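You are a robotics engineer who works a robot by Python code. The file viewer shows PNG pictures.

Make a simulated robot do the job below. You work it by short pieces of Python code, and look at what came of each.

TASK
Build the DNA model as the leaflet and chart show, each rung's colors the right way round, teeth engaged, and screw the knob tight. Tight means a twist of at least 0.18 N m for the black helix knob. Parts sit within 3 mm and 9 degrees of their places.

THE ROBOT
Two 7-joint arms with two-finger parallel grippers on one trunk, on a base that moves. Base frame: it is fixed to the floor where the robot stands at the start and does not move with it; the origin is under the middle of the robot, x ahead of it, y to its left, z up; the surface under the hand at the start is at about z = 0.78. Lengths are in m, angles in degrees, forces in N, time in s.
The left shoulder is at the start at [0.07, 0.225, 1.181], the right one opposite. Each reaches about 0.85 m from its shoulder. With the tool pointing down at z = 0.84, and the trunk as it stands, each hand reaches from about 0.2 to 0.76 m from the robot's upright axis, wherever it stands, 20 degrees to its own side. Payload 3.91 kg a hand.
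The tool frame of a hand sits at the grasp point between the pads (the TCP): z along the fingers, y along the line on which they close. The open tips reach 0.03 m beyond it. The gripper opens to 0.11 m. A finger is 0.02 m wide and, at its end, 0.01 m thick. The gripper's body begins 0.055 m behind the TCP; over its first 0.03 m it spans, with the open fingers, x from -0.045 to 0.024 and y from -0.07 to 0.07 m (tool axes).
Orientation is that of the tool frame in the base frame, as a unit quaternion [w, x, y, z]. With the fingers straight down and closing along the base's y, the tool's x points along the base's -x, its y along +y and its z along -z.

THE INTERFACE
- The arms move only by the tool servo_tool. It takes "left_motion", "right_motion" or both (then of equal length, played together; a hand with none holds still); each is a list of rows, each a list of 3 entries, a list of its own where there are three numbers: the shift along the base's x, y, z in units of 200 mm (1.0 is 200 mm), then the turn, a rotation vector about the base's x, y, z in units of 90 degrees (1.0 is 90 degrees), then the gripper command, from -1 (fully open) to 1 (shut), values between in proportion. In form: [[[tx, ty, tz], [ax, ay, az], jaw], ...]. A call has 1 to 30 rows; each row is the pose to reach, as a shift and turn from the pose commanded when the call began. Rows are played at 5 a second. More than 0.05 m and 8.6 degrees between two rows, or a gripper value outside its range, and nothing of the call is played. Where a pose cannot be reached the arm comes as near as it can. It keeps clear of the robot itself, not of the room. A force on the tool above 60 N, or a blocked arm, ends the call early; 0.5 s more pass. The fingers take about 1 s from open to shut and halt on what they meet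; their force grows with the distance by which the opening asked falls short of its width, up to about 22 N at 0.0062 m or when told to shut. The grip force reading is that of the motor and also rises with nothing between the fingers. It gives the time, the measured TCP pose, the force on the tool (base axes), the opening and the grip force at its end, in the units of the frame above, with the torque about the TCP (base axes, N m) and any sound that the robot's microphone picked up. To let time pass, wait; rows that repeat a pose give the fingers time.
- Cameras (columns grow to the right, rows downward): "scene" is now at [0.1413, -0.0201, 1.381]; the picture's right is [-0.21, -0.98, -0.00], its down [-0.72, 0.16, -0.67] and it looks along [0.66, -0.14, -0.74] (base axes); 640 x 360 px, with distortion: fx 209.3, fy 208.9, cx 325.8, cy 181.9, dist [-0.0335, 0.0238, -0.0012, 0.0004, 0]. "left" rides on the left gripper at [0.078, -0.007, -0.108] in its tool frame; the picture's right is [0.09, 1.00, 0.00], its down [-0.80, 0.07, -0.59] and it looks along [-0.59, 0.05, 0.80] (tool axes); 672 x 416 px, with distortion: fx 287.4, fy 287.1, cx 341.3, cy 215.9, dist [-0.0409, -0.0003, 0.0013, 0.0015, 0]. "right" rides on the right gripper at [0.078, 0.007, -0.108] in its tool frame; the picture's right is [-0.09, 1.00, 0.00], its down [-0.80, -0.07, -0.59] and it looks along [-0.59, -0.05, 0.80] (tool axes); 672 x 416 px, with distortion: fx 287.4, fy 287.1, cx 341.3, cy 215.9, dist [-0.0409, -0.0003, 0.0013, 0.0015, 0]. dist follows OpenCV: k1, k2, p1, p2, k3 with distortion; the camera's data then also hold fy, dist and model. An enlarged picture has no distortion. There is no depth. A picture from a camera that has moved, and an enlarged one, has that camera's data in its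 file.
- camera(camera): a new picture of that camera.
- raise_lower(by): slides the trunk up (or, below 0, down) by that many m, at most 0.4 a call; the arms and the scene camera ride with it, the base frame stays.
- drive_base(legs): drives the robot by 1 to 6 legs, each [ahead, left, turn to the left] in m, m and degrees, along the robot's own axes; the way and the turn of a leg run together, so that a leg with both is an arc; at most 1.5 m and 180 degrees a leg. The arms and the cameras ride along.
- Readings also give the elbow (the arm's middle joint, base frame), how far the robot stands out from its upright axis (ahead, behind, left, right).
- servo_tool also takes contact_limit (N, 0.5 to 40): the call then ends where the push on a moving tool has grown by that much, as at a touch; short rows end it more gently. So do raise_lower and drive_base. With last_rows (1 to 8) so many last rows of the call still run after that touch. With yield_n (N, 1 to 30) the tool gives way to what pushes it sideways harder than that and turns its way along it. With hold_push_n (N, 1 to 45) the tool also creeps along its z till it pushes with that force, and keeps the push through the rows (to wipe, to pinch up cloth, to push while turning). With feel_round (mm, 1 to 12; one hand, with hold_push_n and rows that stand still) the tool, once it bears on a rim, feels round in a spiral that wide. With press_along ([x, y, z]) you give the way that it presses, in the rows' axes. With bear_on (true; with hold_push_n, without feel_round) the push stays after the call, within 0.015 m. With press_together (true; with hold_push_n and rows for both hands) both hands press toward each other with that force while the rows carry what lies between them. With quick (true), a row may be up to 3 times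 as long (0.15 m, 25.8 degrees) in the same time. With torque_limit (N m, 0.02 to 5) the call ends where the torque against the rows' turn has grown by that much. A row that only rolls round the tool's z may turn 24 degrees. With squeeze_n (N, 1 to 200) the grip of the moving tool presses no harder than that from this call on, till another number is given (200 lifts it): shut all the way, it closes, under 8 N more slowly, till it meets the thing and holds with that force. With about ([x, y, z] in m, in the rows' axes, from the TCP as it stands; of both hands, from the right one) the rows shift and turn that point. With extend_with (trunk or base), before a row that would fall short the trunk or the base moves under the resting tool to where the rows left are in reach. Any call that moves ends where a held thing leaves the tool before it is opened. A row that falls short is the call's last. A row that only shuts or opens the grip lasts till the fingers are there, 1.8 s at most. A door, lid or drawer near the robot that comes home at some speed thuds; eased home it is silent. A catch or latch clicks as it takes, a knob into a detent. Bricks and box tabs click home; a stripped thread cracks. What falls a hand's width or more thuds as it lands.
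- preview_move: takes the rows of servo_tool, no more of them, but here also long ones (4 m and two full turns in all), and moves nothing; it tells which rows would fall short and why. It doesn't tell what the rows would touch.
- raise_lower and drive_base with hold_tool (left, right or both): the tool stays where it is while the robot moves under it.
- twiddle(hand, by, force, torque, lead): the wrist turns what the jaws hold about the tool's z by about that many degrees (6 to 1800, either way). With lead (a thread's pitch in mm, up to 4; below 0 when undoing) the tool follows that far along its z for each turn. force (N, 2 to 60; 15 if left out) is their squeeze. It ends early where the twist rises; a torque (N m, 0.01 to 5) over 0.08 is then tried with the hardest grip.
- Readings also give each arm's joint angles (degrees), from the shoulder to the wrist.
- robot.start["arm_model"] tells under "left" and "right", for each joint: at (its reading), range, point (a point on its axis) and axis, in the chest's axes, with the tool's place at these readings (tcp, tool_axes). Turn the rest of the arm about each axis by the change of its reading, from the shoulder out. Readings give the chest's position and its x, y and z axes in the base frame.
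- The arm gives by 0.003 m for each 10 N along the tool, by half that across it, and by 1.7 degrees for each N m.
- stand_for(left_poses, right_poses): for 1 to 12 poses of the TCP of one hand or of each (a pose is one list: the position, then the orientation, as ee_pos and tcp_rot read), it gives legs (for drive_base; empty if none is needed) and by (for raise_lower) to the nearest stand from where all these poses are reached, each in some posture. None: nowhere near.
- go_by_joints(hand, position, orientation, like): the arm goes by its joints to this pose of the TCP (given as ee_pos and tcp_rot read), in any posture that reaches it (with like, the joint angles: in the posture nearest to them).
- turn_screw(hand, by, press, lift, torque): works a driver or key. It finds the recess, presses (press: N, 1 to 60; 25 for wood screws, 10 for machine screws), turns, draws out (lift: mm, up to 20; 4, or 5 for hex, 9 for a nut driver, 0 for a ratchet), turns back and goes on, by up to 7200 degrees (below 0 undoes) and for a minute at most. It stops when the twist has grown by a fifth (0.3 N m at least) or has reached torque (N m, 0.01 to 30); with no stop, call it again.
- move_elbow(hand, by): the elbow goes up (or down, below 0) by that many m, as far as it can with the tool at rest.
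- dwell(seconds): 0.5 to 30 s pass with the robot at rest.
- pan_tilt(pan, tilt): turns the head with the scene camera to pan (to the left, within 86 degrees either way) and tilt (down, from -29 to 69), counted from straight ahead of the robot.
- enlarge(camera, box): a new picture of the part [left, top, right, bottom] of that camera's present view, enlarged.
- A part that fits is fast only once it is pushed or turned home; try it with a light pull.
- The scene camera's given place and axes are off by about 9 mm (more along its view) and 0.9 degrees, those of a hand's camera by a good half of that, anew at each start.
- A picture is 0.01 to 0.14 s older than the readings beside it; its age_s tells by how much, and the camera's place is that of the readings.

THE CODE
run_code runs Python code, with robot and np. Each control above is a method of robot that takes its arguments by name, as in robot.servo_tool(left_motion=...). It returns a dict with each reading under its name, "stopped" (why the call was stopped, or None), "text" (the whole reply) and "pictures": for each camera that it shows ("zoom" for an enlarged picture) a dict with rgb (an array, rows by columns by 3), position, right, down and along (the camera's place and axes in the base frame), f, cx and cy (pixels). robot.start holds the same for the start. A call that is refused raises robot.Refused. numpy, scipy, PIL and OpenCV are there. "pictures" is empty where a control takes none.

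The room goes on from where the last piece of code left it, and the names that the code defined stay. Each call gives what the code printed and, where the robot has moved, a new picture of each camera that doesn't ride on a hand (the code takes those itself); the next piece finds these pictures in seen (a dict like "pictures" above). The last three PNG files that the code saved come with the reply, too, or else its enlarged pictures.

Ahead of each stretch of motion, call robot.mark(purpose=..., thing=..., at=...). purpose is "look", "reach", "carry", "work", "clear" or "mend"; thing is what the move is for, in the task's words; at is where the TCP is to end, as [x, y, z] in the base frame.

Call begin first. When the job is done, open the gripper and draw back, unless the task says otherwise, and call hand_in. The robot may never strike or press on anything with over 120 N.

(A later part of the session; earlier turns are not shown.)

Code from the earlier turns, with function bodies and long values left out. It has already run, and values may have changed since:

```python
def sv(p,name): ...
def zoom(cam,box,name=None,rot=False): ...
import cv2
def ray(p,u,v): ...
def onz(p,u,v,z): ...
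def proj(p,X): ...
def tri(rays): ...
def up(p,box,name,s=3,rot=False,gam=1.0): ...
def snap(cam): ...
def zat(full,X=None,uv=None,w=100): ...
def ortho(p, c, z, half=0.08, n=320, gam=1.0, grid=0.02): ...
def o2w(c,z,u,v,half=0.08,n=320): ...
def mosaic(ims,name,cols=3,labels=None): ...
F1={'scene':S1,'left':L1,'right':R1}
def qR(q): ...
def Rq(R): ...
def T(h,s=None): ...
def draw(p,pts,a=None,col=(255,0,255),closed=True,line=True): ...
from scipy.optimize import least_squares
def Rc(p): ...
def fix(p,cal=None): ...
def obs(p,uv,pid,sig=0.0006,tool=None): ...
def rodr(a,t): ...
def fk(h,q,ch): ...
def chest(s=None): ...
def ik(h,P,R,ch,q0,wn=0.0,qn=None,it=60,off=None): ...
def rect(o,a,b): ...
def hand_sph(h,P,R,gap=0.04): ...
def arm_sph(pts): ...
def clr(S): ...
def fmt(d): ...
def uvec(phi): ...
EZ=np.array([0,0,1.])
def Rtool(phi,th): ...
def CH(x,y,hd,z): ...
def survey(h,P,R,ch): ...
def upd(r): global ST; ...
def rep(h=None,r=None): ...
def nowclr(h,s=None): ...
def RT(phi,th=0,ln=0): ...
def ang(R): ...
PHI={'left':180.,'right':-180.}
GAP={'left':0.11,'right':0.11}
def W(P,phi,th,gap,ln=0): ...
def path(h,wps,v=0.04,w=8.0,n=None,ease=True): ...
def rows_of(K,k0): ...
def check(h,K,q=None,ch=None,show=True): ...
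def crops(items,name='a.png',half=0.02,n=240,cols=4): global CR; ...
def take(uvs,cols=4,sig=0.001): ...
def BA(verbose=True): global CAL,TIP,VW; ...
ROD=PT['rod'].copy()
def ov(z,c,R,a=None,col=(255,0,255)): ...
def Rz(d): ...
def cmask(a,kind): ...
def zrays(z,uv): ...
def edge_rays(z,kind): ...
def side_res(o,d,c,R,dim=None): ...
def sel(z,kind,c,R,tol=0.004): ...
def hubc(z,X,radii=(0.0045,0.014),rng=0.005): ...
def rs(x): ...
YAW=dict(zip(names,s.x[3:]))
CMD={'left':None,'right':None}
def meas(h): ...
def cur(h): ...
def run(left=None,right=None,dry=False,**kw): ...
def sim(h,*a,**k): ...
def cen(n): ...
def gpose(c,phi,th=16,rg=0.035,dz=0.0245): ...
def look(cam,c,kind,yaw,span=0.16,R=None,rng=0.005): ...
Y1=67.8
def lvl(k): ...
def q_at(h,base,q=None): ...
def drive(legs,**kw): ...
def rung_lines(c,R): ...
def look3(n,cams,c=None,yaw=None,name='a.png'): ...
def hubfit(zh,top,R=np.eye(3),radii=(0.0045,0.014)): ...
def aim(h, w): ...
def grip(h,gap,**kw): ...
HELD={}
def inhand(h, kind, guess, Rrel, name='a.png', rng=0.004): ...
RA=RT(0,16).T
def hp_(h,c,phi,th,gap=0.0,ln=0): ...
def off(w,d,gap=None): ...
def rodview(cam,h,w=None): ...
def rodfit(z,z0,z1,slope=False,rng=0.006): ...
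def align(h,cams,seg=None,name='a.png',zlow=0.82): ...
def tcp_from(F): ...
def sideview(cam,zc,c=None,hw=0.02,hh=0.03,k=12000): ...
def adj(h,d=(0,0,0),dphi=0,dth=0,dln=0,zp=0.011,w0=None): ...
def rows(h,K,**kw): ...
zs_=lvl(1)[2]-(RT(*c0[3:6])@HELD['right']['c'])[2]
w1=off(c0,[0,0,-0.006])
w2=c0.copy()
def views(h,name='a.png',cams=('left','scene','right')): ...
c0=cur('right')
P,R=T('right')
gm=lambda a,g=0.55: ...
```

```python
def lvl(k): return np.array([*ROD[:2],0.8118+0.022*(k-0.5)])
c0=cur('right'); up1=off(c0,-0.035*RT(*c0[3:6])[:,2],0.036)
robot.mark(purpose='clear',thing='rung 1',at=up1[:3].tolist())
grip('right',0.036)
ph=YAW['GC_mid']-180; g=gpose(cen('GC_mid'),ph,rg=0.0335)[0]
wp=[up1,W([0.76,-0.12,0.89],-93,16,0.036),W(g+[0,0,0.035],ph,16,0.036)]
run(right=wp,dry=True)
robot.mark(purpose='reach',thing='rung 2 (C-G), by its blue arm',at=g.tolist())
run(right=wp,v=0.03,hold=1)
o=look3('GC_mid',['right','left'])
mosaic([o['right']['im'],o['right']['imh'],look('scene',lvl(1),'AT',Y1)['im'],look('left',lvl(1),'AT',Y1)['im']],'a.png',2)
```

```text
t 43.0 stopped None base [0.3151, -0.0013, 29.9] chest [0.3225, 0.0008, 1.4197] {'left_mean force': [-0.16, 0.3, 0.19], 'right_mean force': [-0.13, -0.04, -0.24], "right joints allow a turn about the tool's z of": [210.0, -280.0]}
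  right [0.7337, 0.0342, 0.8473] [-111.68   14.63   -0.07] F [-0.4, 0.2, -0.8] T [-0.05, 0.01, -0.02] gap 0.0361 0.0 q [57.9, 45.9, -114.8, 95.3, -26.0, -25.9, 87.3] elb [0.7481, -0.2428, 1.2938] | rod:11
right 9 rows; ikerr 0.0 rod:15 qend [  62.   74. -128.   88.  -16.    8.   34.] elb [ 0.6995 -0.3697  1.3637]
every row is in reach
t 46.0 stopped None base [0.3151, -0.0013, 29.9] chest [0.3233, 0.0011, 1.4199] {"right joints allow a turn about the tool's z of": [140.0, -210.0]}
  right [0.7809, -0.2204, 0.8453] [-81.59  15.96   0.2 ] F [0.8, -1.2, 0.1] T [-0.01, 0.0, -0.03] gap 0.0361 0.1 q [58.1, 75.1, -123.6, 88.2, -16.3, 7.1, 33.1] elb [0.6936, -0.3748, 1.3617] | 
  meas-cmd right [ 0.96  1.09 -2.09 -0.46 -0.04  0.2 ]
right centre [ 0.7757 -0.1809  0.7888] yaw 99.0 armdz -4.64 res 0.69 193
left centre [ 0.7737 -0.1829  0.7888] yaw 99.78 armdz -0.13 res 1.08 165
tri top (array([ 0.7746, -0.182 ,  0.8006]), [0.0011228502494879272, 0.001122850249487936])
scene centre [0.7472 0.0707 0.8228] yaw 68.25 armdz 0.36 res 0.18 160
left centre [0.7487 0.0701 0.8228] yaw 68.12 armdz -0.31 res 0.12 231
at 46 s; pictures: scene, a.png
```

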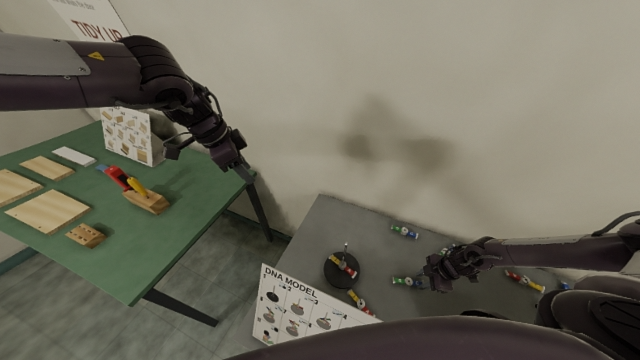

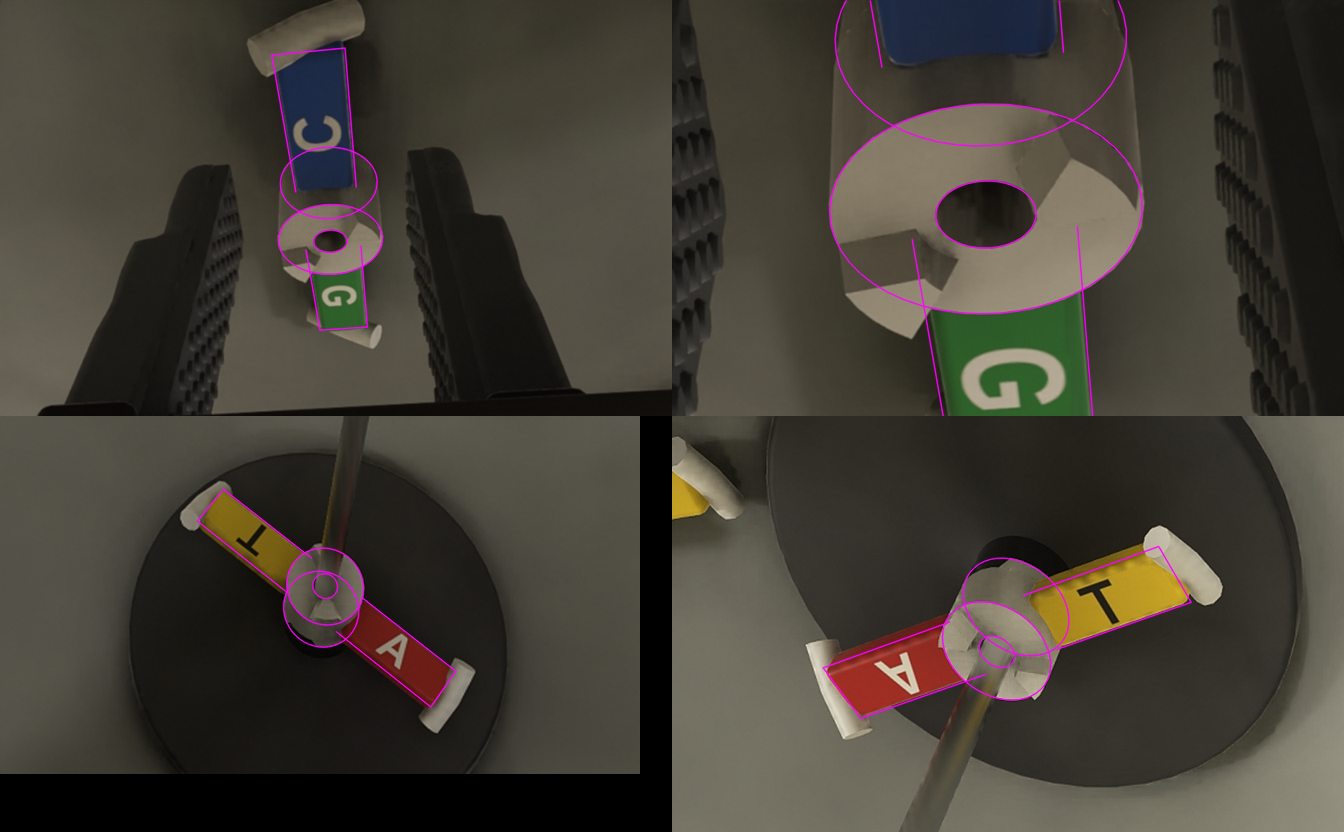

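```python
Y1=68.1
ST1={'left_ee_pos':[0.5,0.1113,1.3537],'left_tcp_rot':[0.0,0.001,1.0,0.001],'right_ee_pos':[0.4047,-0.2695,1.2617],'right_tcp_rot':[-0.002,0.0,1.0,0.001]}
_fix=fix; CT={}
for h in ('left','right'):
    P,R=T(h,ST1); f=_fix(F1[h]); CT[h]=(R.T@(f['position']-P),R.T@Rc(f)); print(h,CT[h][0])
def fix(p,cal=None):
    if p.get('fixed'): return p
    q=_fix(p)
    if p['cam'] in CT:
        P,R=T(p['cam']); pos=P+R@CT[p['cam']][0]
        if np.linalg.norm(pos-q['position'])<0.007: q['position']=pos; q['right'],q['down'],q['along']=(R@CT[p['cam']][1]).T
    return q
def locate(h,n,c=None,yaw=None,rng=0.005):
    a=look(h,cen(n) if c is None else c,n[:2],YAW[n] if yaw is None else yaw,rng=rng); top=hubfit(a['zh'],a['c']+[0,0,0.011]); print('by size',top-[0,0,0.011])
    a['cc']=0.5*(top-[0,0,0.011]+a['c']); a['ok']=np.linalg.norm(top-[0,0,0.011]-a['c'])<0.005; return a
a=locate('right','GC_mid'); ph=YAW['GC_mid']-180
if a['ok']:
    g=aim('right',W(gpose(a['cc'],ph,rg=0.0335)[0],ph,16,0.036))
    run(right=[g],v=0.016); i0=inhand('right','GC',np.array([-0.0322,0,0.0337]),RA,None); c_open=HELD['right']['c'].copy()
    grip('right',0.0); i1=inhand('right','GC',c_open,RA,None); mosaic(i0+i1,'a.png',2)
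```

```text
left [ 0.0794 -0.0083 -0.1081]
right [ 0.0725  0.0071 -0.1034]
right centre [ 0.7754 -0.1794  0.7888] yaw 99.01 armdz -4.79 res 0.69 194
by size [ 0.7754 -0.1798  0.7892]
t 47.1 stopped None base [0.3151, -0.0013, 29.9] chest [0.3233, 0.001, 1.4199] {"right joints allow a turn about the tool's z of": [150.0, -210.0]}
  right [0.7815, -0.221, 0.8132] [-81.67  16.13   0.2 ] F [1.1, -0.8, 0.4] T [-0.04, 0.05, 0.0] gap 0.0361 0.1 q [53.0, 69.2, -123.2, 81.2, -11.6, 8.8, 35.1] elb [0.7036, -0.3557, 1.3375] | 
  meas-cmd right [ 0.88 -0.54 -1.47 -0.53  0.13  0.2 ]
in hand [-32.5988   0.2063  34.1866] dyaw,pitch [-0.73 -2.04] res 0.22 world [ 0.7755 -0.1806  0.7894]
t 48.1 stopped None base [0.3151, -0.0013, 29.9] chest [0.3234, 0.001, 1.4199] {'left_mean force': [0.43, -0.11, -0.09], 'right_mean force': [-0.11, 0.01, -0.03], "right joints allow a turn about the tool's z of": [150.0, -210.0]}
  right [0.7817, -0.2211, 0.8132] [-81.17  16.14   0.11] F [-0.2, -0.1, 0.4] T [0.02, 0.0, 0.03] gap 0.0138 22.5 q [53.1, 69.1, -123.3, 81.1, -11.8, 9.1, 34.7] elb [0.7069, -0.3524, 1.3371] | 
in hand [-33.9879  -0.1314  35.2767] dyaw,pitch [ 1.37 13.82] res 0.21 world [ 0.7754 -0.1791  0.7888]
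at 48 s; pictures: scene, a.png
```

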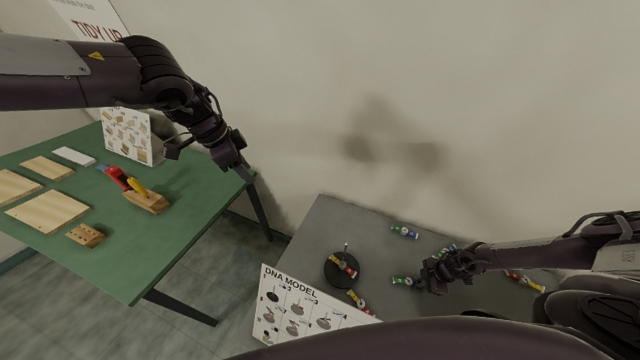

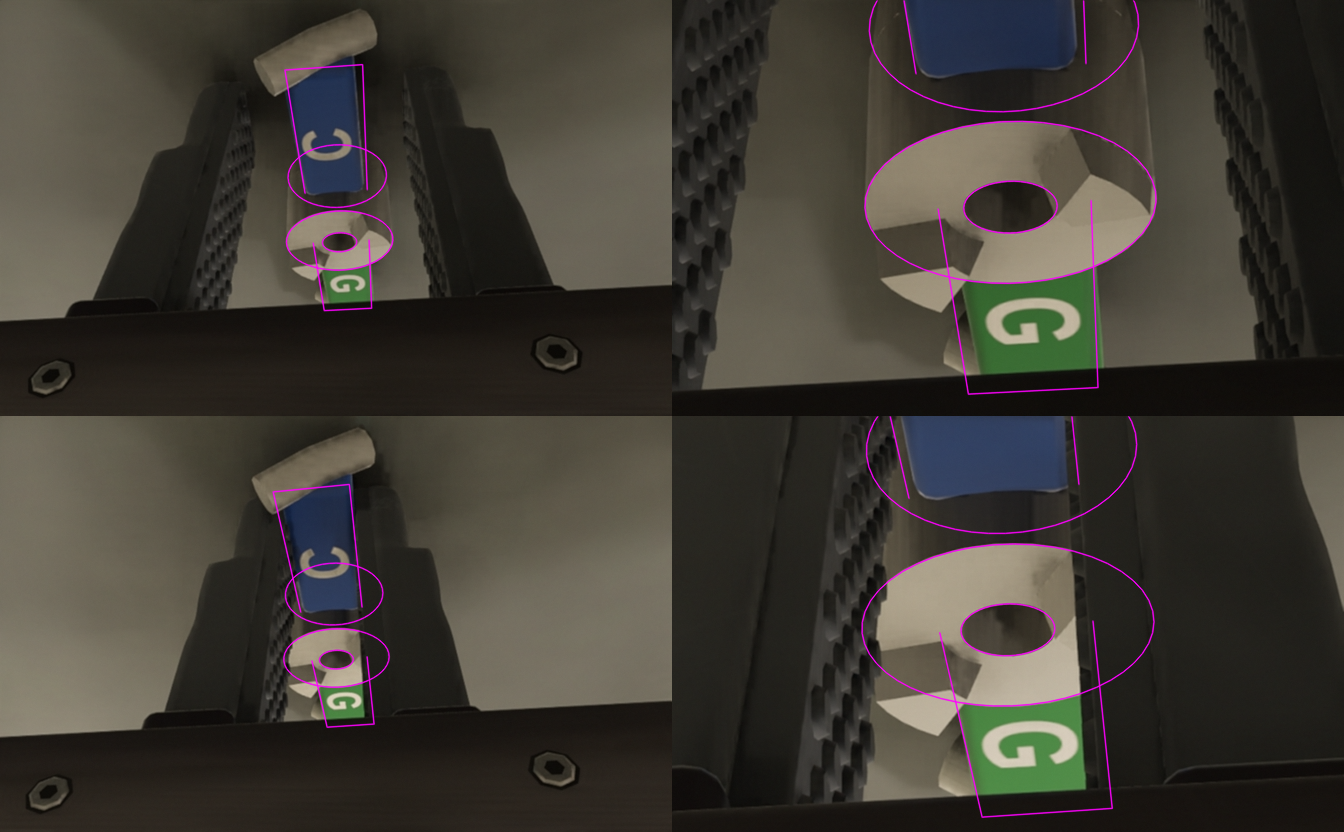

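```python
_cmask=cmask
def cmask(a,kind):
    if kind=='AT': return _cmask(a,kind)
    f=cv2.GaussianBlur(a.astype(np.float32),(0,0),0.6); s=f.sum(2)+12
    return [cv2.morphologyEx(m.astype(np.uint8),cv2.MORPH_OPEN,np.ones((3,3),np.uint8)) for m in (((f[...,1]-np.maximum(f[...,0],f[...,2]))/s>0.075),((f[...,2]-f[...,0])/s>0.075))]
HELD['right']['c']=np.array([-0.0329,-0.0001,0.0343]); HELD['right']['R']=RA
ph=Y1+36; hv=hp_('right',ROD+[0,0,0.014],ph,16); c0=cur('right')
wp=[off(c0,[0,0,0.04]),hp_('right',[0.775,-0.11,1.02],10,16),hp_('right',ROD+[0,0,0.045],ph,16),hv]
run(right=wp,dry=True)
```

```text
right 27 rows; ikerr 0.0 rod:48 qend [  93.   15. -116.   94.  -81.    2.  -86.] elb [ 0.7773 -0.0709  1.4262]
every row is in reach
at 48 s; pictures: scene
```

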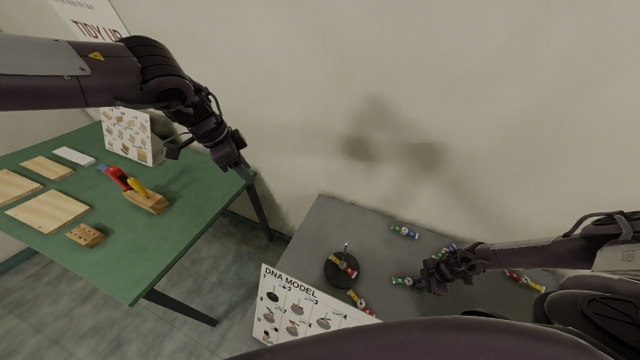

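```python
def held_clr(h,K):
    D={}
    for k in K:
        R=RT(*k[3:6]); c=k[:3]+R@HELD[h]['c']; u=(R@HELD[h]['R'])[:,0]
        d=clr(np.array([np.r_[c+u*t,0.012] for t in np.linspace(-0.055,0.055,9)])); D={n:min(d[n],D.get(n,9)) for n in d}
    print('held',fmt(D))
def go(h,wps,tail=(),dry=False,v=0.04,w=8.0,held=False,**kw):
    K=list(path(h,wps,v,w))+list(tail)
    check(h,K)
    if held: held_clr(h,K[:len(K)-len(tail)])
    st=int(np.ceil(len(K)/30)); t=robot.preview_move(**{h+'_motion':rows_of(K[::-1][::st][::-1],cur(h))})['text']; print(t)
    if dry or 'every row' not in t: return None
    for i in range(0,len(K),30):
        r=rows(h,K[i:i+30],**kw)
        if r['stopped']: break
    print('  meas-cmd',np.round((meas(h)-K[-1])[:6]*[1e3,1e3,1e3,1,1,1],2)); return r
robot.mark(purpose='carry',thing='rung 2 (C-G) onto the rod',at=hp_('right',lvl(2),ph,16)[:3].tolist())
hv=off(hv,[-0.0005,-0.0005,0.001])
r=go('right',[off(c0,[0,0,0.04]),hp_('right',[0.775,-0.11,1.02],10,16),off(hv,[0,0,0.02])],tail=[off(hv,[0,0,d]) for d in (0.012,0.005,0,0)],held=True)
HELD['right']['kind']='GC'
e=align('right',['right','scene'],seg={'scene':(0.9,0.96),'right':(0.87,0.94)})
mosaic([sideview('scene',1.01)[0],snap('left')['rgb']],'b.png',2)
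```

```text
right 31 rows; ikerr 0.0001 rod:48 qend [  93.   16. -116.   95.  -81.    2.  -86.] elb [ 0.7776 -0.0719  1.426 ]
held rod:19
every row is in reach
t 55.2 stopped None base [0.3151, -0.0013, 29.9] chest [0.323, 0.0042, 1.4191] {"right joints allow a turn about the tool's z of": [260.0, -100.0]}
  right [0.7392, 0.1097, 1.0495] [103.93  15.87   0.14] F [-0.3, 0.4, -0.5] T [0.02, 0.0, -0.01] gap 0.0138 22.1 q [101.6, 11.6, -126.5, 98.3, -70.5, 9.1, -81.5] elb [0.7684, -0.0575, 1.4672] | rod:45
t 55.5 stopped None base [0.3151, -0.0013, 29.9] chest [0.3229, 0.0041, 1.4191] {'left_mean force': [-0.27, -0.14, -0.16], 'right_mean force': [-0.12, -0.23, -0.09], "right joints allow a turn about the tool's z of": [260.0, -100.0]}
  right [0.7393, 0.1099, 1.0498] [103.93  15.87   0.14] F [0.7, -0.1, 0.5] T [0.01, 0.04, 0.01] gap 0.0138 21.7 q [101.6, 11.6, -126.5, 98.2, -70.6, 9.2, -81.5] elb [0.7678, -0.0564, 1.4675] | rod:45
  meas-cmd [ 1.02 -0.72 -1.71 -0.17 -0.13  0.14]
right n [0.98 0.19] rod 1.25 width 7.8 hub-rod -1.17
scene n [-0.07  1.  ] rod -0.8 width 8.1 hub-rod -0.02
offset mm [-1.1724 -0.0953] resid [0. 0.] tri top [0.7484 0.0703 1.0368] model [0.7491 0.07   1.0368]
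rung yaw 111.46 camera-side arm rises 14.43 res 0.08
at 56 s; pictures: scene, a.png, b.png
```

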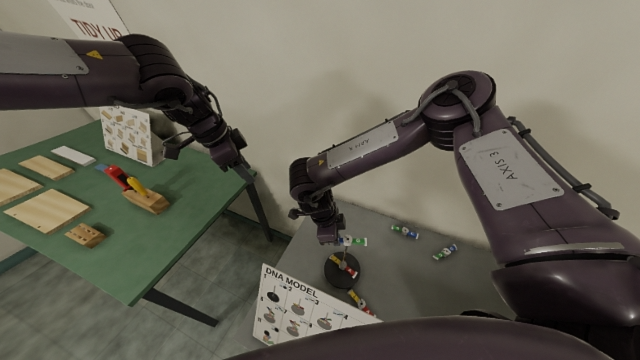

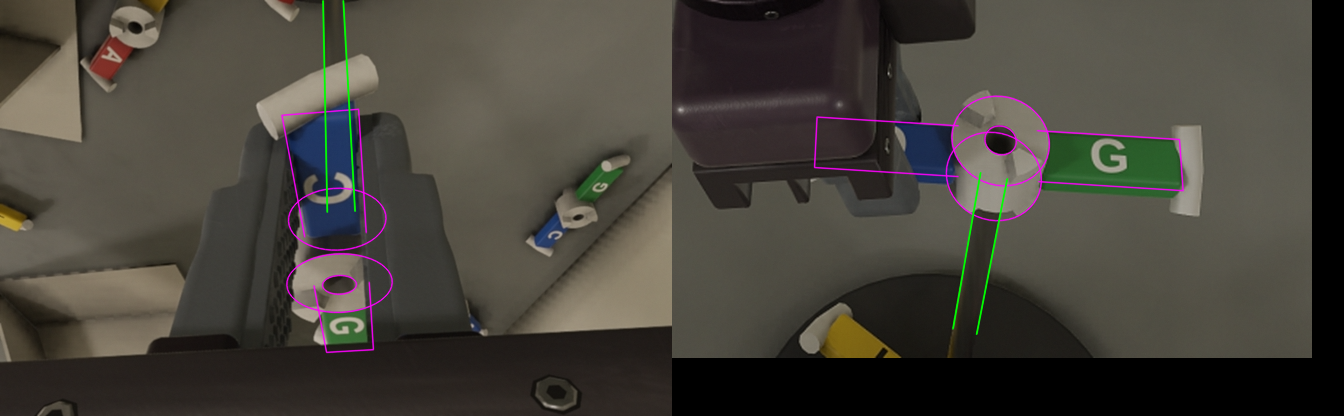

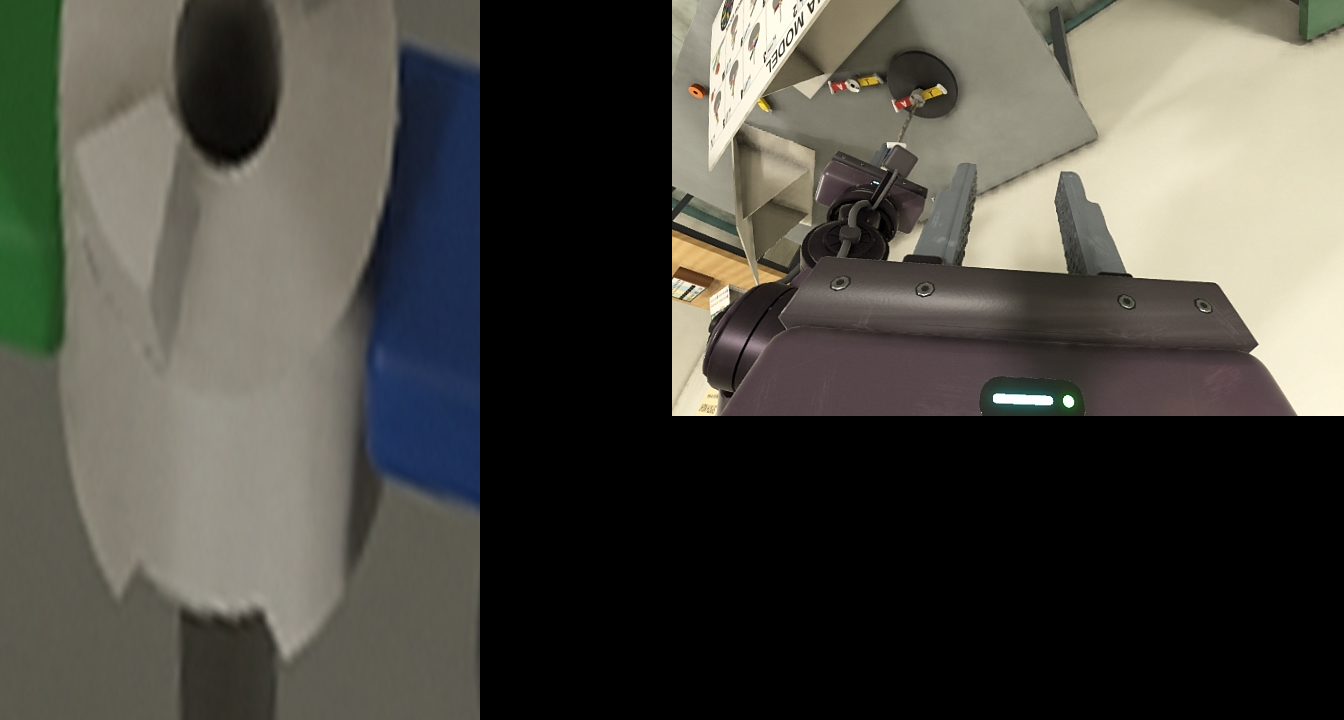

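```python
def rodline(cam,z0,z1,F=None):
    F=F or snap(cam); Ff=fix(F); L=np.linalg.norm(np.diff(proj(Ff,[[*ROD[:2],z0],[*ROD[:2],z1]]),axis=0))
    z=fix(zat(F,uv=proj(Ff,[[*ROD[:2],z0],[*ROD[:2],z1]]).mean(0),w=int(np.clip(L*1.9,70,300))))
    n,s0,wd,_=rodfit(z,z0,z1); zs=np.linspace(z0,z1,48); ss=s0+np.arange(-0.0055,0.00551,0.000025)
    uv=proj(z,(np.array([*ROD[:2],0])+zs[:,None,None]*EZ+ss[None,:,None]*n).reshape(-1,3)).reshape(len(zs),-1,2).astype(np.float32)
    a=cv2.remap(cv2.GaussianBlur(z['rgb'].astype(np.float32),(0,0),0.8),uv[...,0],uv[...,1],cv2.INTER_CUBIC); a=cv2.GaussianBlur(a,(0,0),sigmaX=3,sigmaY=0.6)
    g=np.linalg.norm(np.gradient(a,axis=1),axis=2); ed=[]
    for sg in (-1,1):
        m=g*(np.abs(ss-s0-sg*0.004)<0.0008); m=np.maximum(0,m-0.6*m.max(1,keepdims=True))+1e-12; ed.append((m*ss).sum(1)/m.sum(1))
    zm=zs.mean()
    s=least_squares(lambda x:np.r_[ed[0]*1e3-(x[0]+x[1]*(zs-zm)-x[2]),ed[1]*1e3-(x[0]+x[1]*(zs-zm)+x[2])],[s0*1e3,0,4],loss='cauchy',f_scale=0.06)
    return n,s.x,zm,np.median(np.abs(s.fun))
def offs(h,segs,X=None,radii=(0.0045,0.014)):
    P,R=T(h); top=P+R@(HELD[h]['c']+0.011*HELD[h]['R'][:,2]) if X is None else X; out={}
    for cam,sg in segs.items():
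        F=snap(cam); Ff=fix(F); dist=np.linalg.norm(top-Ff['position'])
        zh=fix(zat(F,uv=proj(Ff,top)[0],w=int(np.clip(F['f']*0.065/dist,50,400)))); t=hubc(zh,top,radii,rng=0.005)
        n,x,zm,res=rodline(cam,*sg,F); e0=(t-ROD)@n*1e3-x[0]; e1=e0-x[1]*(top[2]-zm); out[cam]=(n,e0,e1)
        print(cam,'n',n[:2].round(2),'rod',x.round(2),'res',round(res,3),'offset plumb %.2f, by line %.2f'%(e0,e1))
    return out
def solve(lst):
    e=np.linalg.lstsq(np.array([n[:2] for n,v in lst]),np.array([v for n,v in lst]),rcond=None)[0]; print('e',e); return np.r_[e,0]*1e-3
O=offs('right',{'right':(0.86,0.955),'scene':(0.87,0.97)})
```

```text
right n [0.98 0.19] rod [ 1.27 -3.02  3.9 ] res 0.074 offset plumb -1.19, by line -0.80
scene n [-0.07  1.  ] rod [-0.79 -3.81  3.97] res 0.083 offset plumb -0.02, by line 0.42
at 56 s; pictures: 434_zoom.png, 436_zoom.png, 437_zoom.png
```

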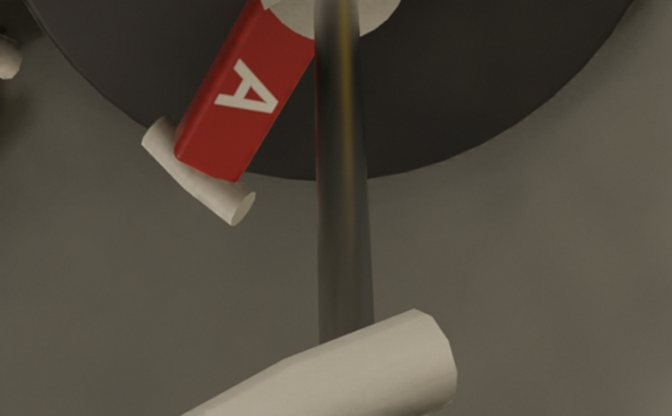

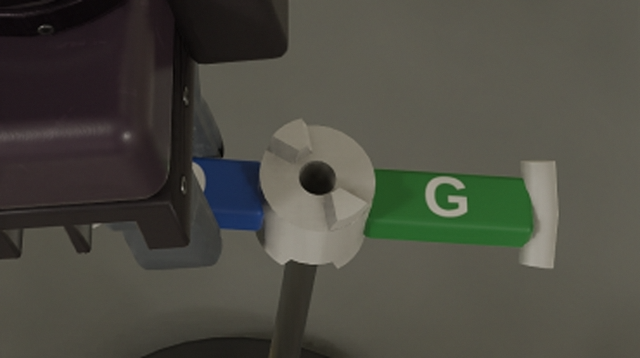

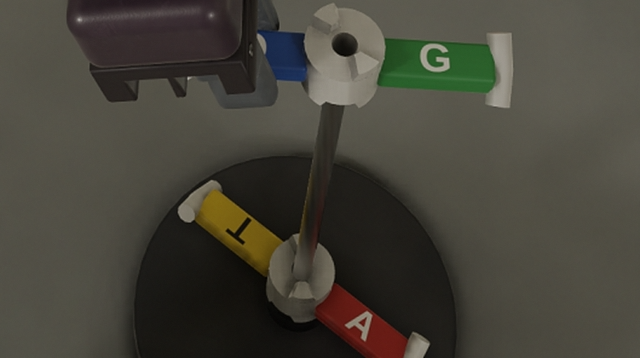

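```python
e=solve([(O['right'][0],-0.8),(O['scene'][0],0.2)]); c0=off(cur('right'),-e)
r=rows('right',[off(c0,[0,0,-d]) for d in (0.002,0.006,0.010,0.014)],contact_limit=3)
O=offs('right',{'right':(0.86,0.94),'scene':(0.87,0.955)})
mosaic([sideview('scene',1.0,hh=0.04)[0]],'a.png',1)
```

```text
e [-0.8419  0.1433]
t 56.7 stopped None base [0.3151, -0.0013, 29.9] chest [0.323, 0.0042, 1.4191] {"right joints allow a turn about the tool's z of": [260.0, -100.0]}
  right [0.7408, 0.1096, 1.0358] [103.93  15.87   0.14] F [-0.9, -0.4, -0.9] T [0.03, 0.01, -0.01] gap 0.0138 21.7 q [99.8, 11.0, -127.5, 96.5, -69.4, 8.1, -82.1] elb [0.768, -0.0512, 1.4581] | rod:36
right n [0.98 0.18] rod [ 1.11 -3.21  3.89] res 0.069 offset plumb 0.40, by line 0.79
scene n [-0.07  1.  ] rod [-0.59 -3.01  3.87] res 0.075 offset plumb -0.69, by line -0.35
at 57 s; pictures: scene, a.png
```

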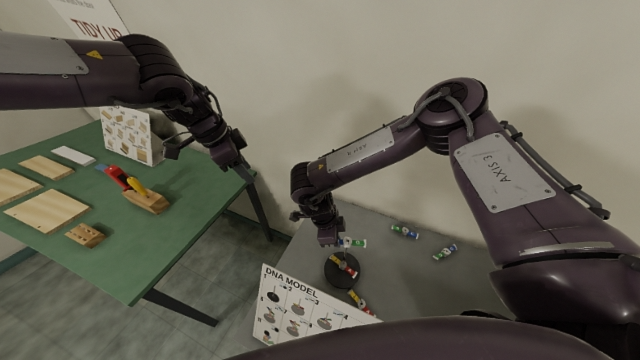

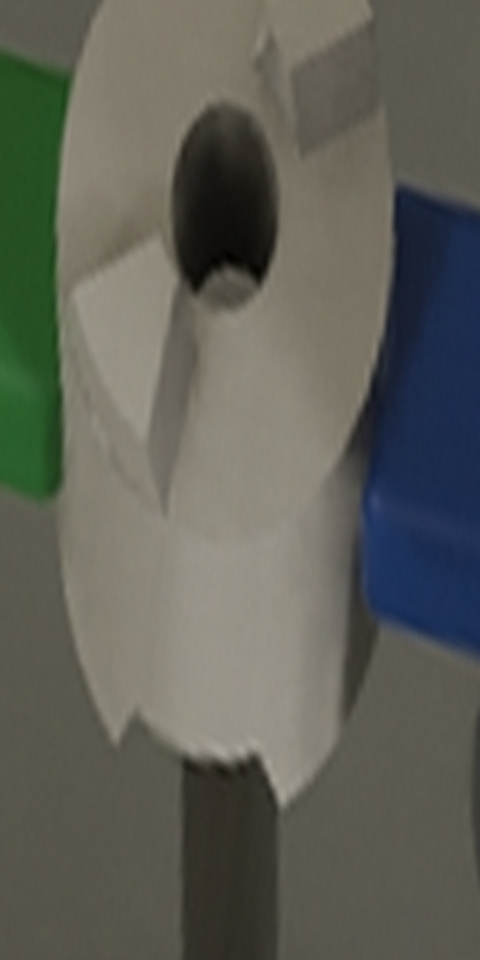

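```python
e=solve([(O['right'][0],O['right'][2]),(O['scene'][0],O['scene'][2])]); c0=off(cur('right'),-e*0.95)
r=rows('right',[off(c0,[0,0,-d]) for d in (0.001,0.0025,0.004,0.0055,0.007,0.010,0.014)],contact_limit=3)
O=offs('right',{'right':(0.86,0.925),'scene':(0.87,0.945)})
mosaic([sideview('scene',1.0,hh=0.04)[0]],'a.png',1)
```

```text
e [ 0.8593 -0.2962]
t 58.6 stopped None base [0.3151, -0.0013, 29.9] chest [0.323, 0.0042, 1.4191] {"right joints allow a turn about the tool's z of": [260.0, -100.0]}
  right [0.7396, 0.1104, 1.0219] [103.93  15.87   0.14] F [0.8, -0.3, 1.3] T [0.0, -0.01, -0.03] gap 0.0138 21.7 q [98.0, 10.2, -128.3, 95.0, -68.5, 7.1, -82.3] elb [0.768, -0.0499, 1.448] | rod:31
right n [0.98 0.18] rod [ 0.88 -3.23  3.87] res 0.07 offset plumb 0.16, by line 0.54
scene n [-0.07  1.  ] rod [-0.62 -0.64  3.85] res 0.044 offset plumb 0.18, by line 0.24
at 59 s; pictures: scene, a.png
```

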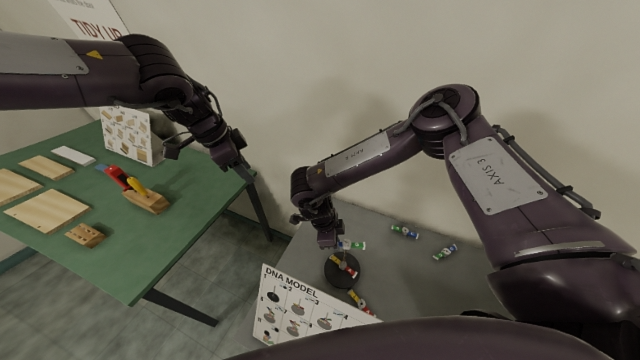

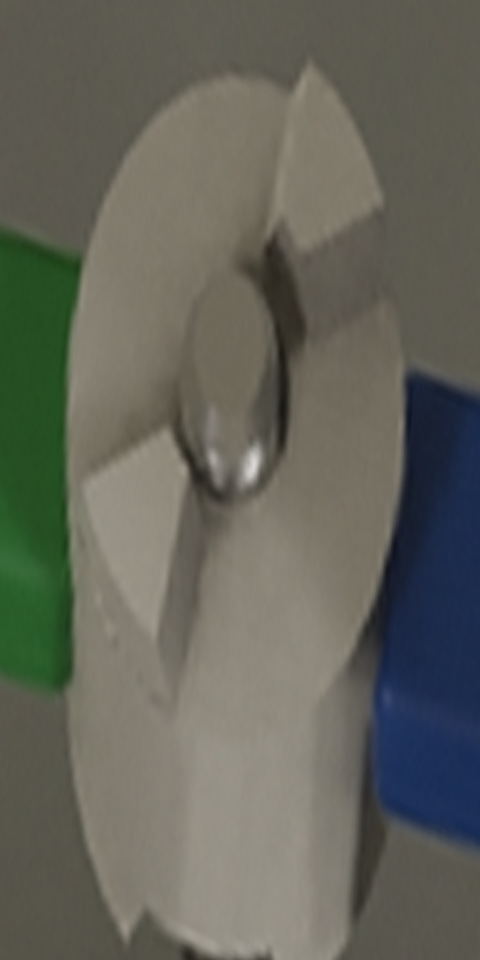

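```python
def slide(h,k,e,dphi=0,lim=4,zc=None):
    c0=adj(h,-np.array(e),dphi=dphi); P,R=T(h); D=(P+R@HELD[h]['c'])[2]-(lvl(k)[2] if zc is None else zc)
    n=min(23,int(np.ceil((D-0.003)/0.005))); ds=list(np.linspace(0,D-0.003,n+1)[1:])+list(D+np.array([-0.0015,0,0.001,0.002,0.003,0.004]))
    K=[off(c0,[0,0,-d]) for d in ds]; check(h,K); r=rows(h,K,contact_limit=lim)
    P,R=T(h); print('hub centre',P+R@HELD[h]['c'],'want',lvl(k)); return r
e=solve([(O['right'][0],O['right'][2]),(O['scene'][0],O['scene'][2])])
r=slide('right',2,e)
mosaic([gm(sideview('scene',0.82,hh=0.035)[0],0.7),rodview('scene','right')[0]['rgb']],'a.png',2)
```

```text
e [0.4962 0.2751]
right 29 rows; ikerr 0.0001 leaflet:78 rod:14 qend [  77.    0. -138.   69.  -57.    3.  -90.] elb [ 0.7361 -0.0062  1.3366]
t 60.0 stopped stopped in row 4 (right hand): the force on the tool changed by as much as was asked; the commanded pose now lies on the row's line, as far along as the tool got base [0.3151, -0.0013, 29.9] chest [0.3238, 0.0035, 1.4195] {"right joints allow a turn about the tool's z of": [260.0, -100.0], 'stopped in row 4 (right hand)': "the force on the tool changed by as much as was asked; the commanded pose now lies on the row's line, as far along as the tool got"}
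  right [0.7376, 0.1102, 1.0092] [104.02  15.88  -0.01] F [2.7, -1.0, -1.4] T [0.01, 0.0, 0.09] gap 0.0138 22.6 q [96.4, 9.5, -129.0, 93.7, -67.6, 6.0, -82.4] elb [0.7648, -0.04, 1.4382] | rod:29
hub centre [0.7474 0.0704 0.9852] want [0.7487 0.0712 0.8448]
at 60 s; pictures: scene, a.png
```

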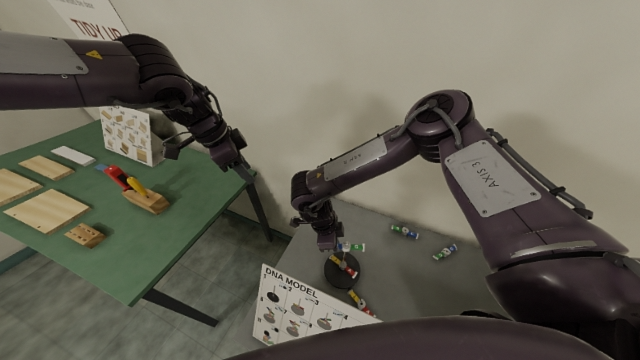

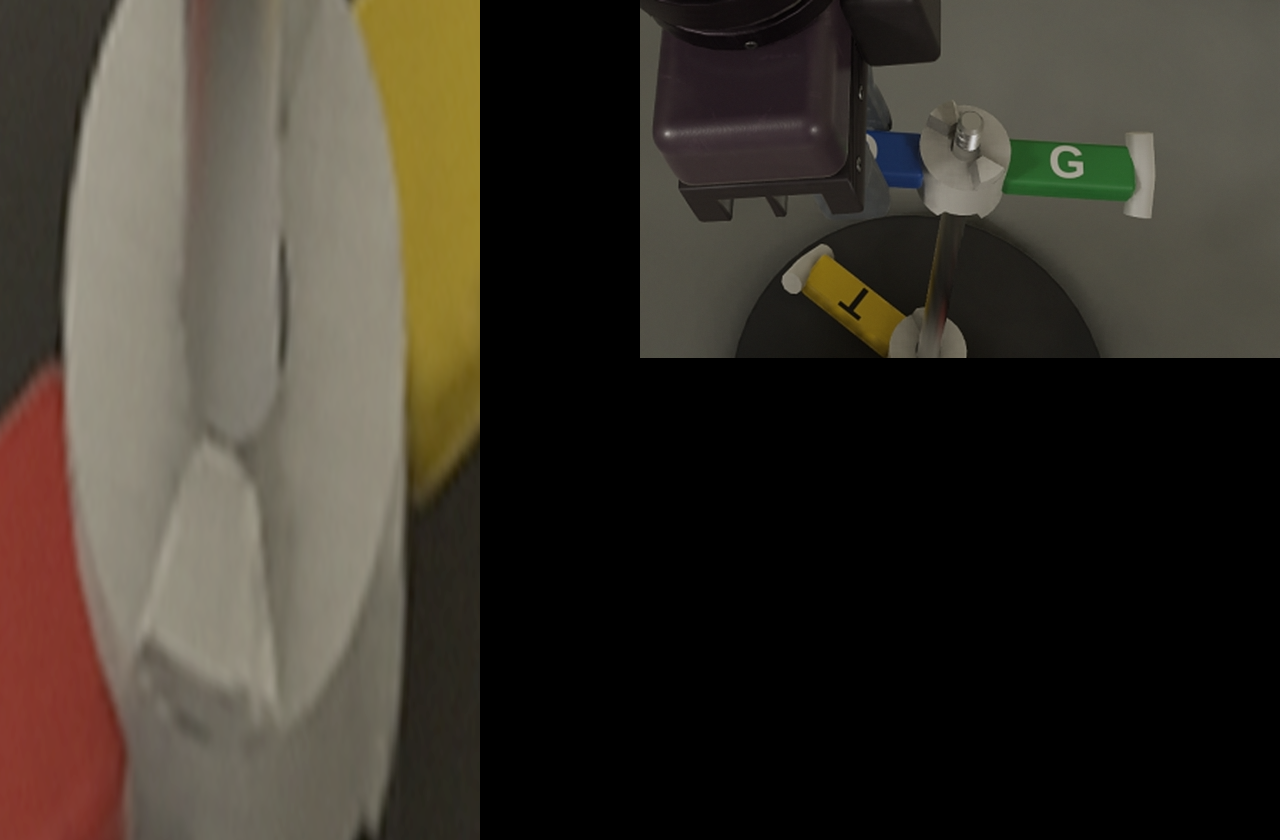

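```python
def slide(h,k,e,dphi=0,lim=8,zc=None):
    c0=adj(h,-np.array(e),dphi=dphi); P,R=T(h); D=(P+R@HELD[h]['c'])[2]-(lvl(k)[2] if zc is None else zc)-0.003
    if D>0.002:
        n=min(30,int(np.ceil(D/0.005))); r=rows(h,[off(c0,[0,0,-d]) for d in np.linspace(0,D,n+1)[1:]],contact_limit=lim)
        if r['stopped']: return r
        c0=cur(h)
    r=rows(h,[off(c0,[0,0,-d]) for d in np.arange(1,7)*0.0013],contact_limit=3)
    P,R=T(h); print('hub centre',P+R@HELD[h]['c'],'want',lvl(k)); return r
r=slide('right',2,[-0.0008,0,0])
mosaic([gm(sideview('scene',0.82,hh=0.035)[0],0.7),rodview('scene','right')[0]['rgb']],'a.png',2)
```

```text
t 66.0 stopped None base [0.3151, -0.0013, 29.9] chest [0.3241, 0.0029, 1.418] {"right joints allow a turn about the tool's z of": [290.0, -90.0]}
  right [0.7384, 0.1097, 0.8726] [103.94  15.96   0.07] F [-0.4, -0.9, -0.7] T [-0.01, -0.02, 0.0] gap 0.0138 22.2 q [71.3, 6.6, -124.1, 68.2, -65.8, -7.4, -97.1] elb [0.7424, -0.0399, 1.3121] | rod:13
t 67.2 stopped stopped in row 4 (right hand): the force on the tool changed by as much as was asked; the commanded pose now lies on the row's line, as far along as the tool got base [0.3151, -0.0013, 29.9] chest [0.3242, 0.0028, 1.418] {"right joints allow a turn about the tool's z of": [290.0, -90.0], 'stopped in row 4 (right hand)': "the force on the tool changed by as much as was asked; the commanded pose now lies on the row's line, as far along as the tool got"}
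  right [0.7388, 0.1099, 0.8696] [103.93  15.87   0.14] F [1.5, -0.1, 0.0] T [0.03, 0.02, 0.0] gap 0.0138 22.1 q [71.1, 6.5, -124.2, 67.8, -65.6, -7.3, -97.2] elb [0.7429, -0.0394, 1.3085] | rod:13
hub centre [0.7485 0.07   0.8456] want [0.7487 0.0712 0.8448]
at 67 s; pictures: scene, a.png
```

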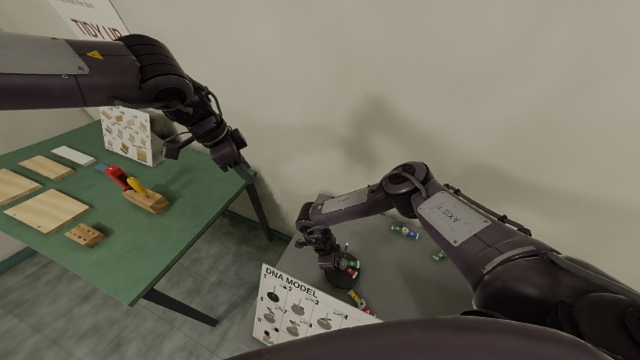

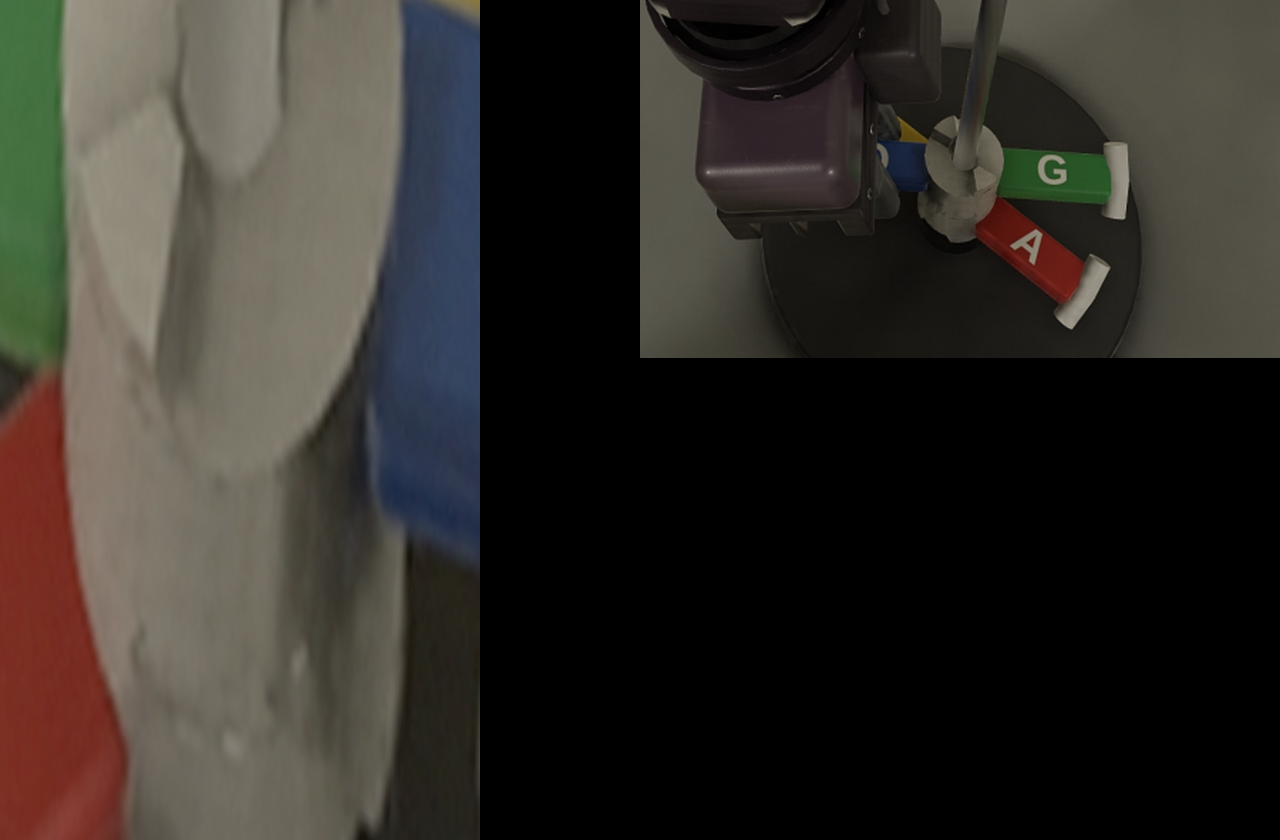

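```python
c0=cur('right'); up1=off(c0,-0.04*RT(*c0[3:6])[:,2],0.036)
robot.mark(purpose='clear',thing='rung 2',at=up1[:3].tolist())
grip('right',0.036)
robot.mark(purpose='reach',thing='rung 3 (A-T) at the back right',at=[0.84,-0.1,1.1])
r=go('right',[up1,W([0.765,0.135,1.07],70,16,0.036),W([0.84,-0.1,1.1],-10,16,0.036)])
a=look('scene',lvl(2),'GC',Y1+36);b=look('left',lvl(2),'GC',Y1+36)
R5=snap('right'); mosaic([a['im'],b['im'],R5['rgb'][::-1,::-1]],'a.png',2)
```

```text
t 68.0 stopped None base [0.3151, -0.0013, 29.9] chest [0.3239, 0.0028, 1.418] {'left_mean force': [-0.24, -0.13, 0.39], 'right_mean force': [0.2, 0.15, -0.24], "right joints allow a turn about the tool's z of": [290.0, -90.0]}
  right [0.7388, 0.1097, 0.8699] [103.94  15.96   0.07] F [-0.1, 0.2, 1.0] T [-0.01, -0.02, 0.01] gap 0.036 0.0 q [71.1, 6.5, -124.2, 67.8, -65.7, -7.3, -97.3] elb [0.7429, -0.0394, 1.3085] | rod:13
right 18 rows; ikerr 0.0 wall:77 rod:19 qend [  94.   68. -106.   98.  -83.   15.  -21.] elb [ 0.7377 -0.3319  1.4217]
every row is in reach
t 72.8 stopped None base [0.3151, -0.0013, 29.9] chest [0.3238, 0.0016, 1.4188] {"right joints allow a turn about the tool's z of": [190.0, -150.0]}
  right [0.8403, -0.1004, 1.1008] [-10.11  16.07   0.2 ] F [-0.4, -0.1, 0.4] T [-0.02, 0.02, 0.05] gap 0.036 0.0 q [107.3, 66.6, -123.4, 100.2, -76.6, 18.7, -19.2] elb [0.735, -0.3293, 1.4478] | wall:77
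  meas-cmd [ 0.3  -0.4   0.8  -0.11  0.07  0.2 ]
scene centre [0.747  0.0706 0.8448] yaw 103.91 armdz -0.16 res 0.1 213
left centre [0.7479 0.0722 0.8448] yaw 103.81 armdz -35.38 res 0.12 204
at 73 s; pictures: scene, a.png
```

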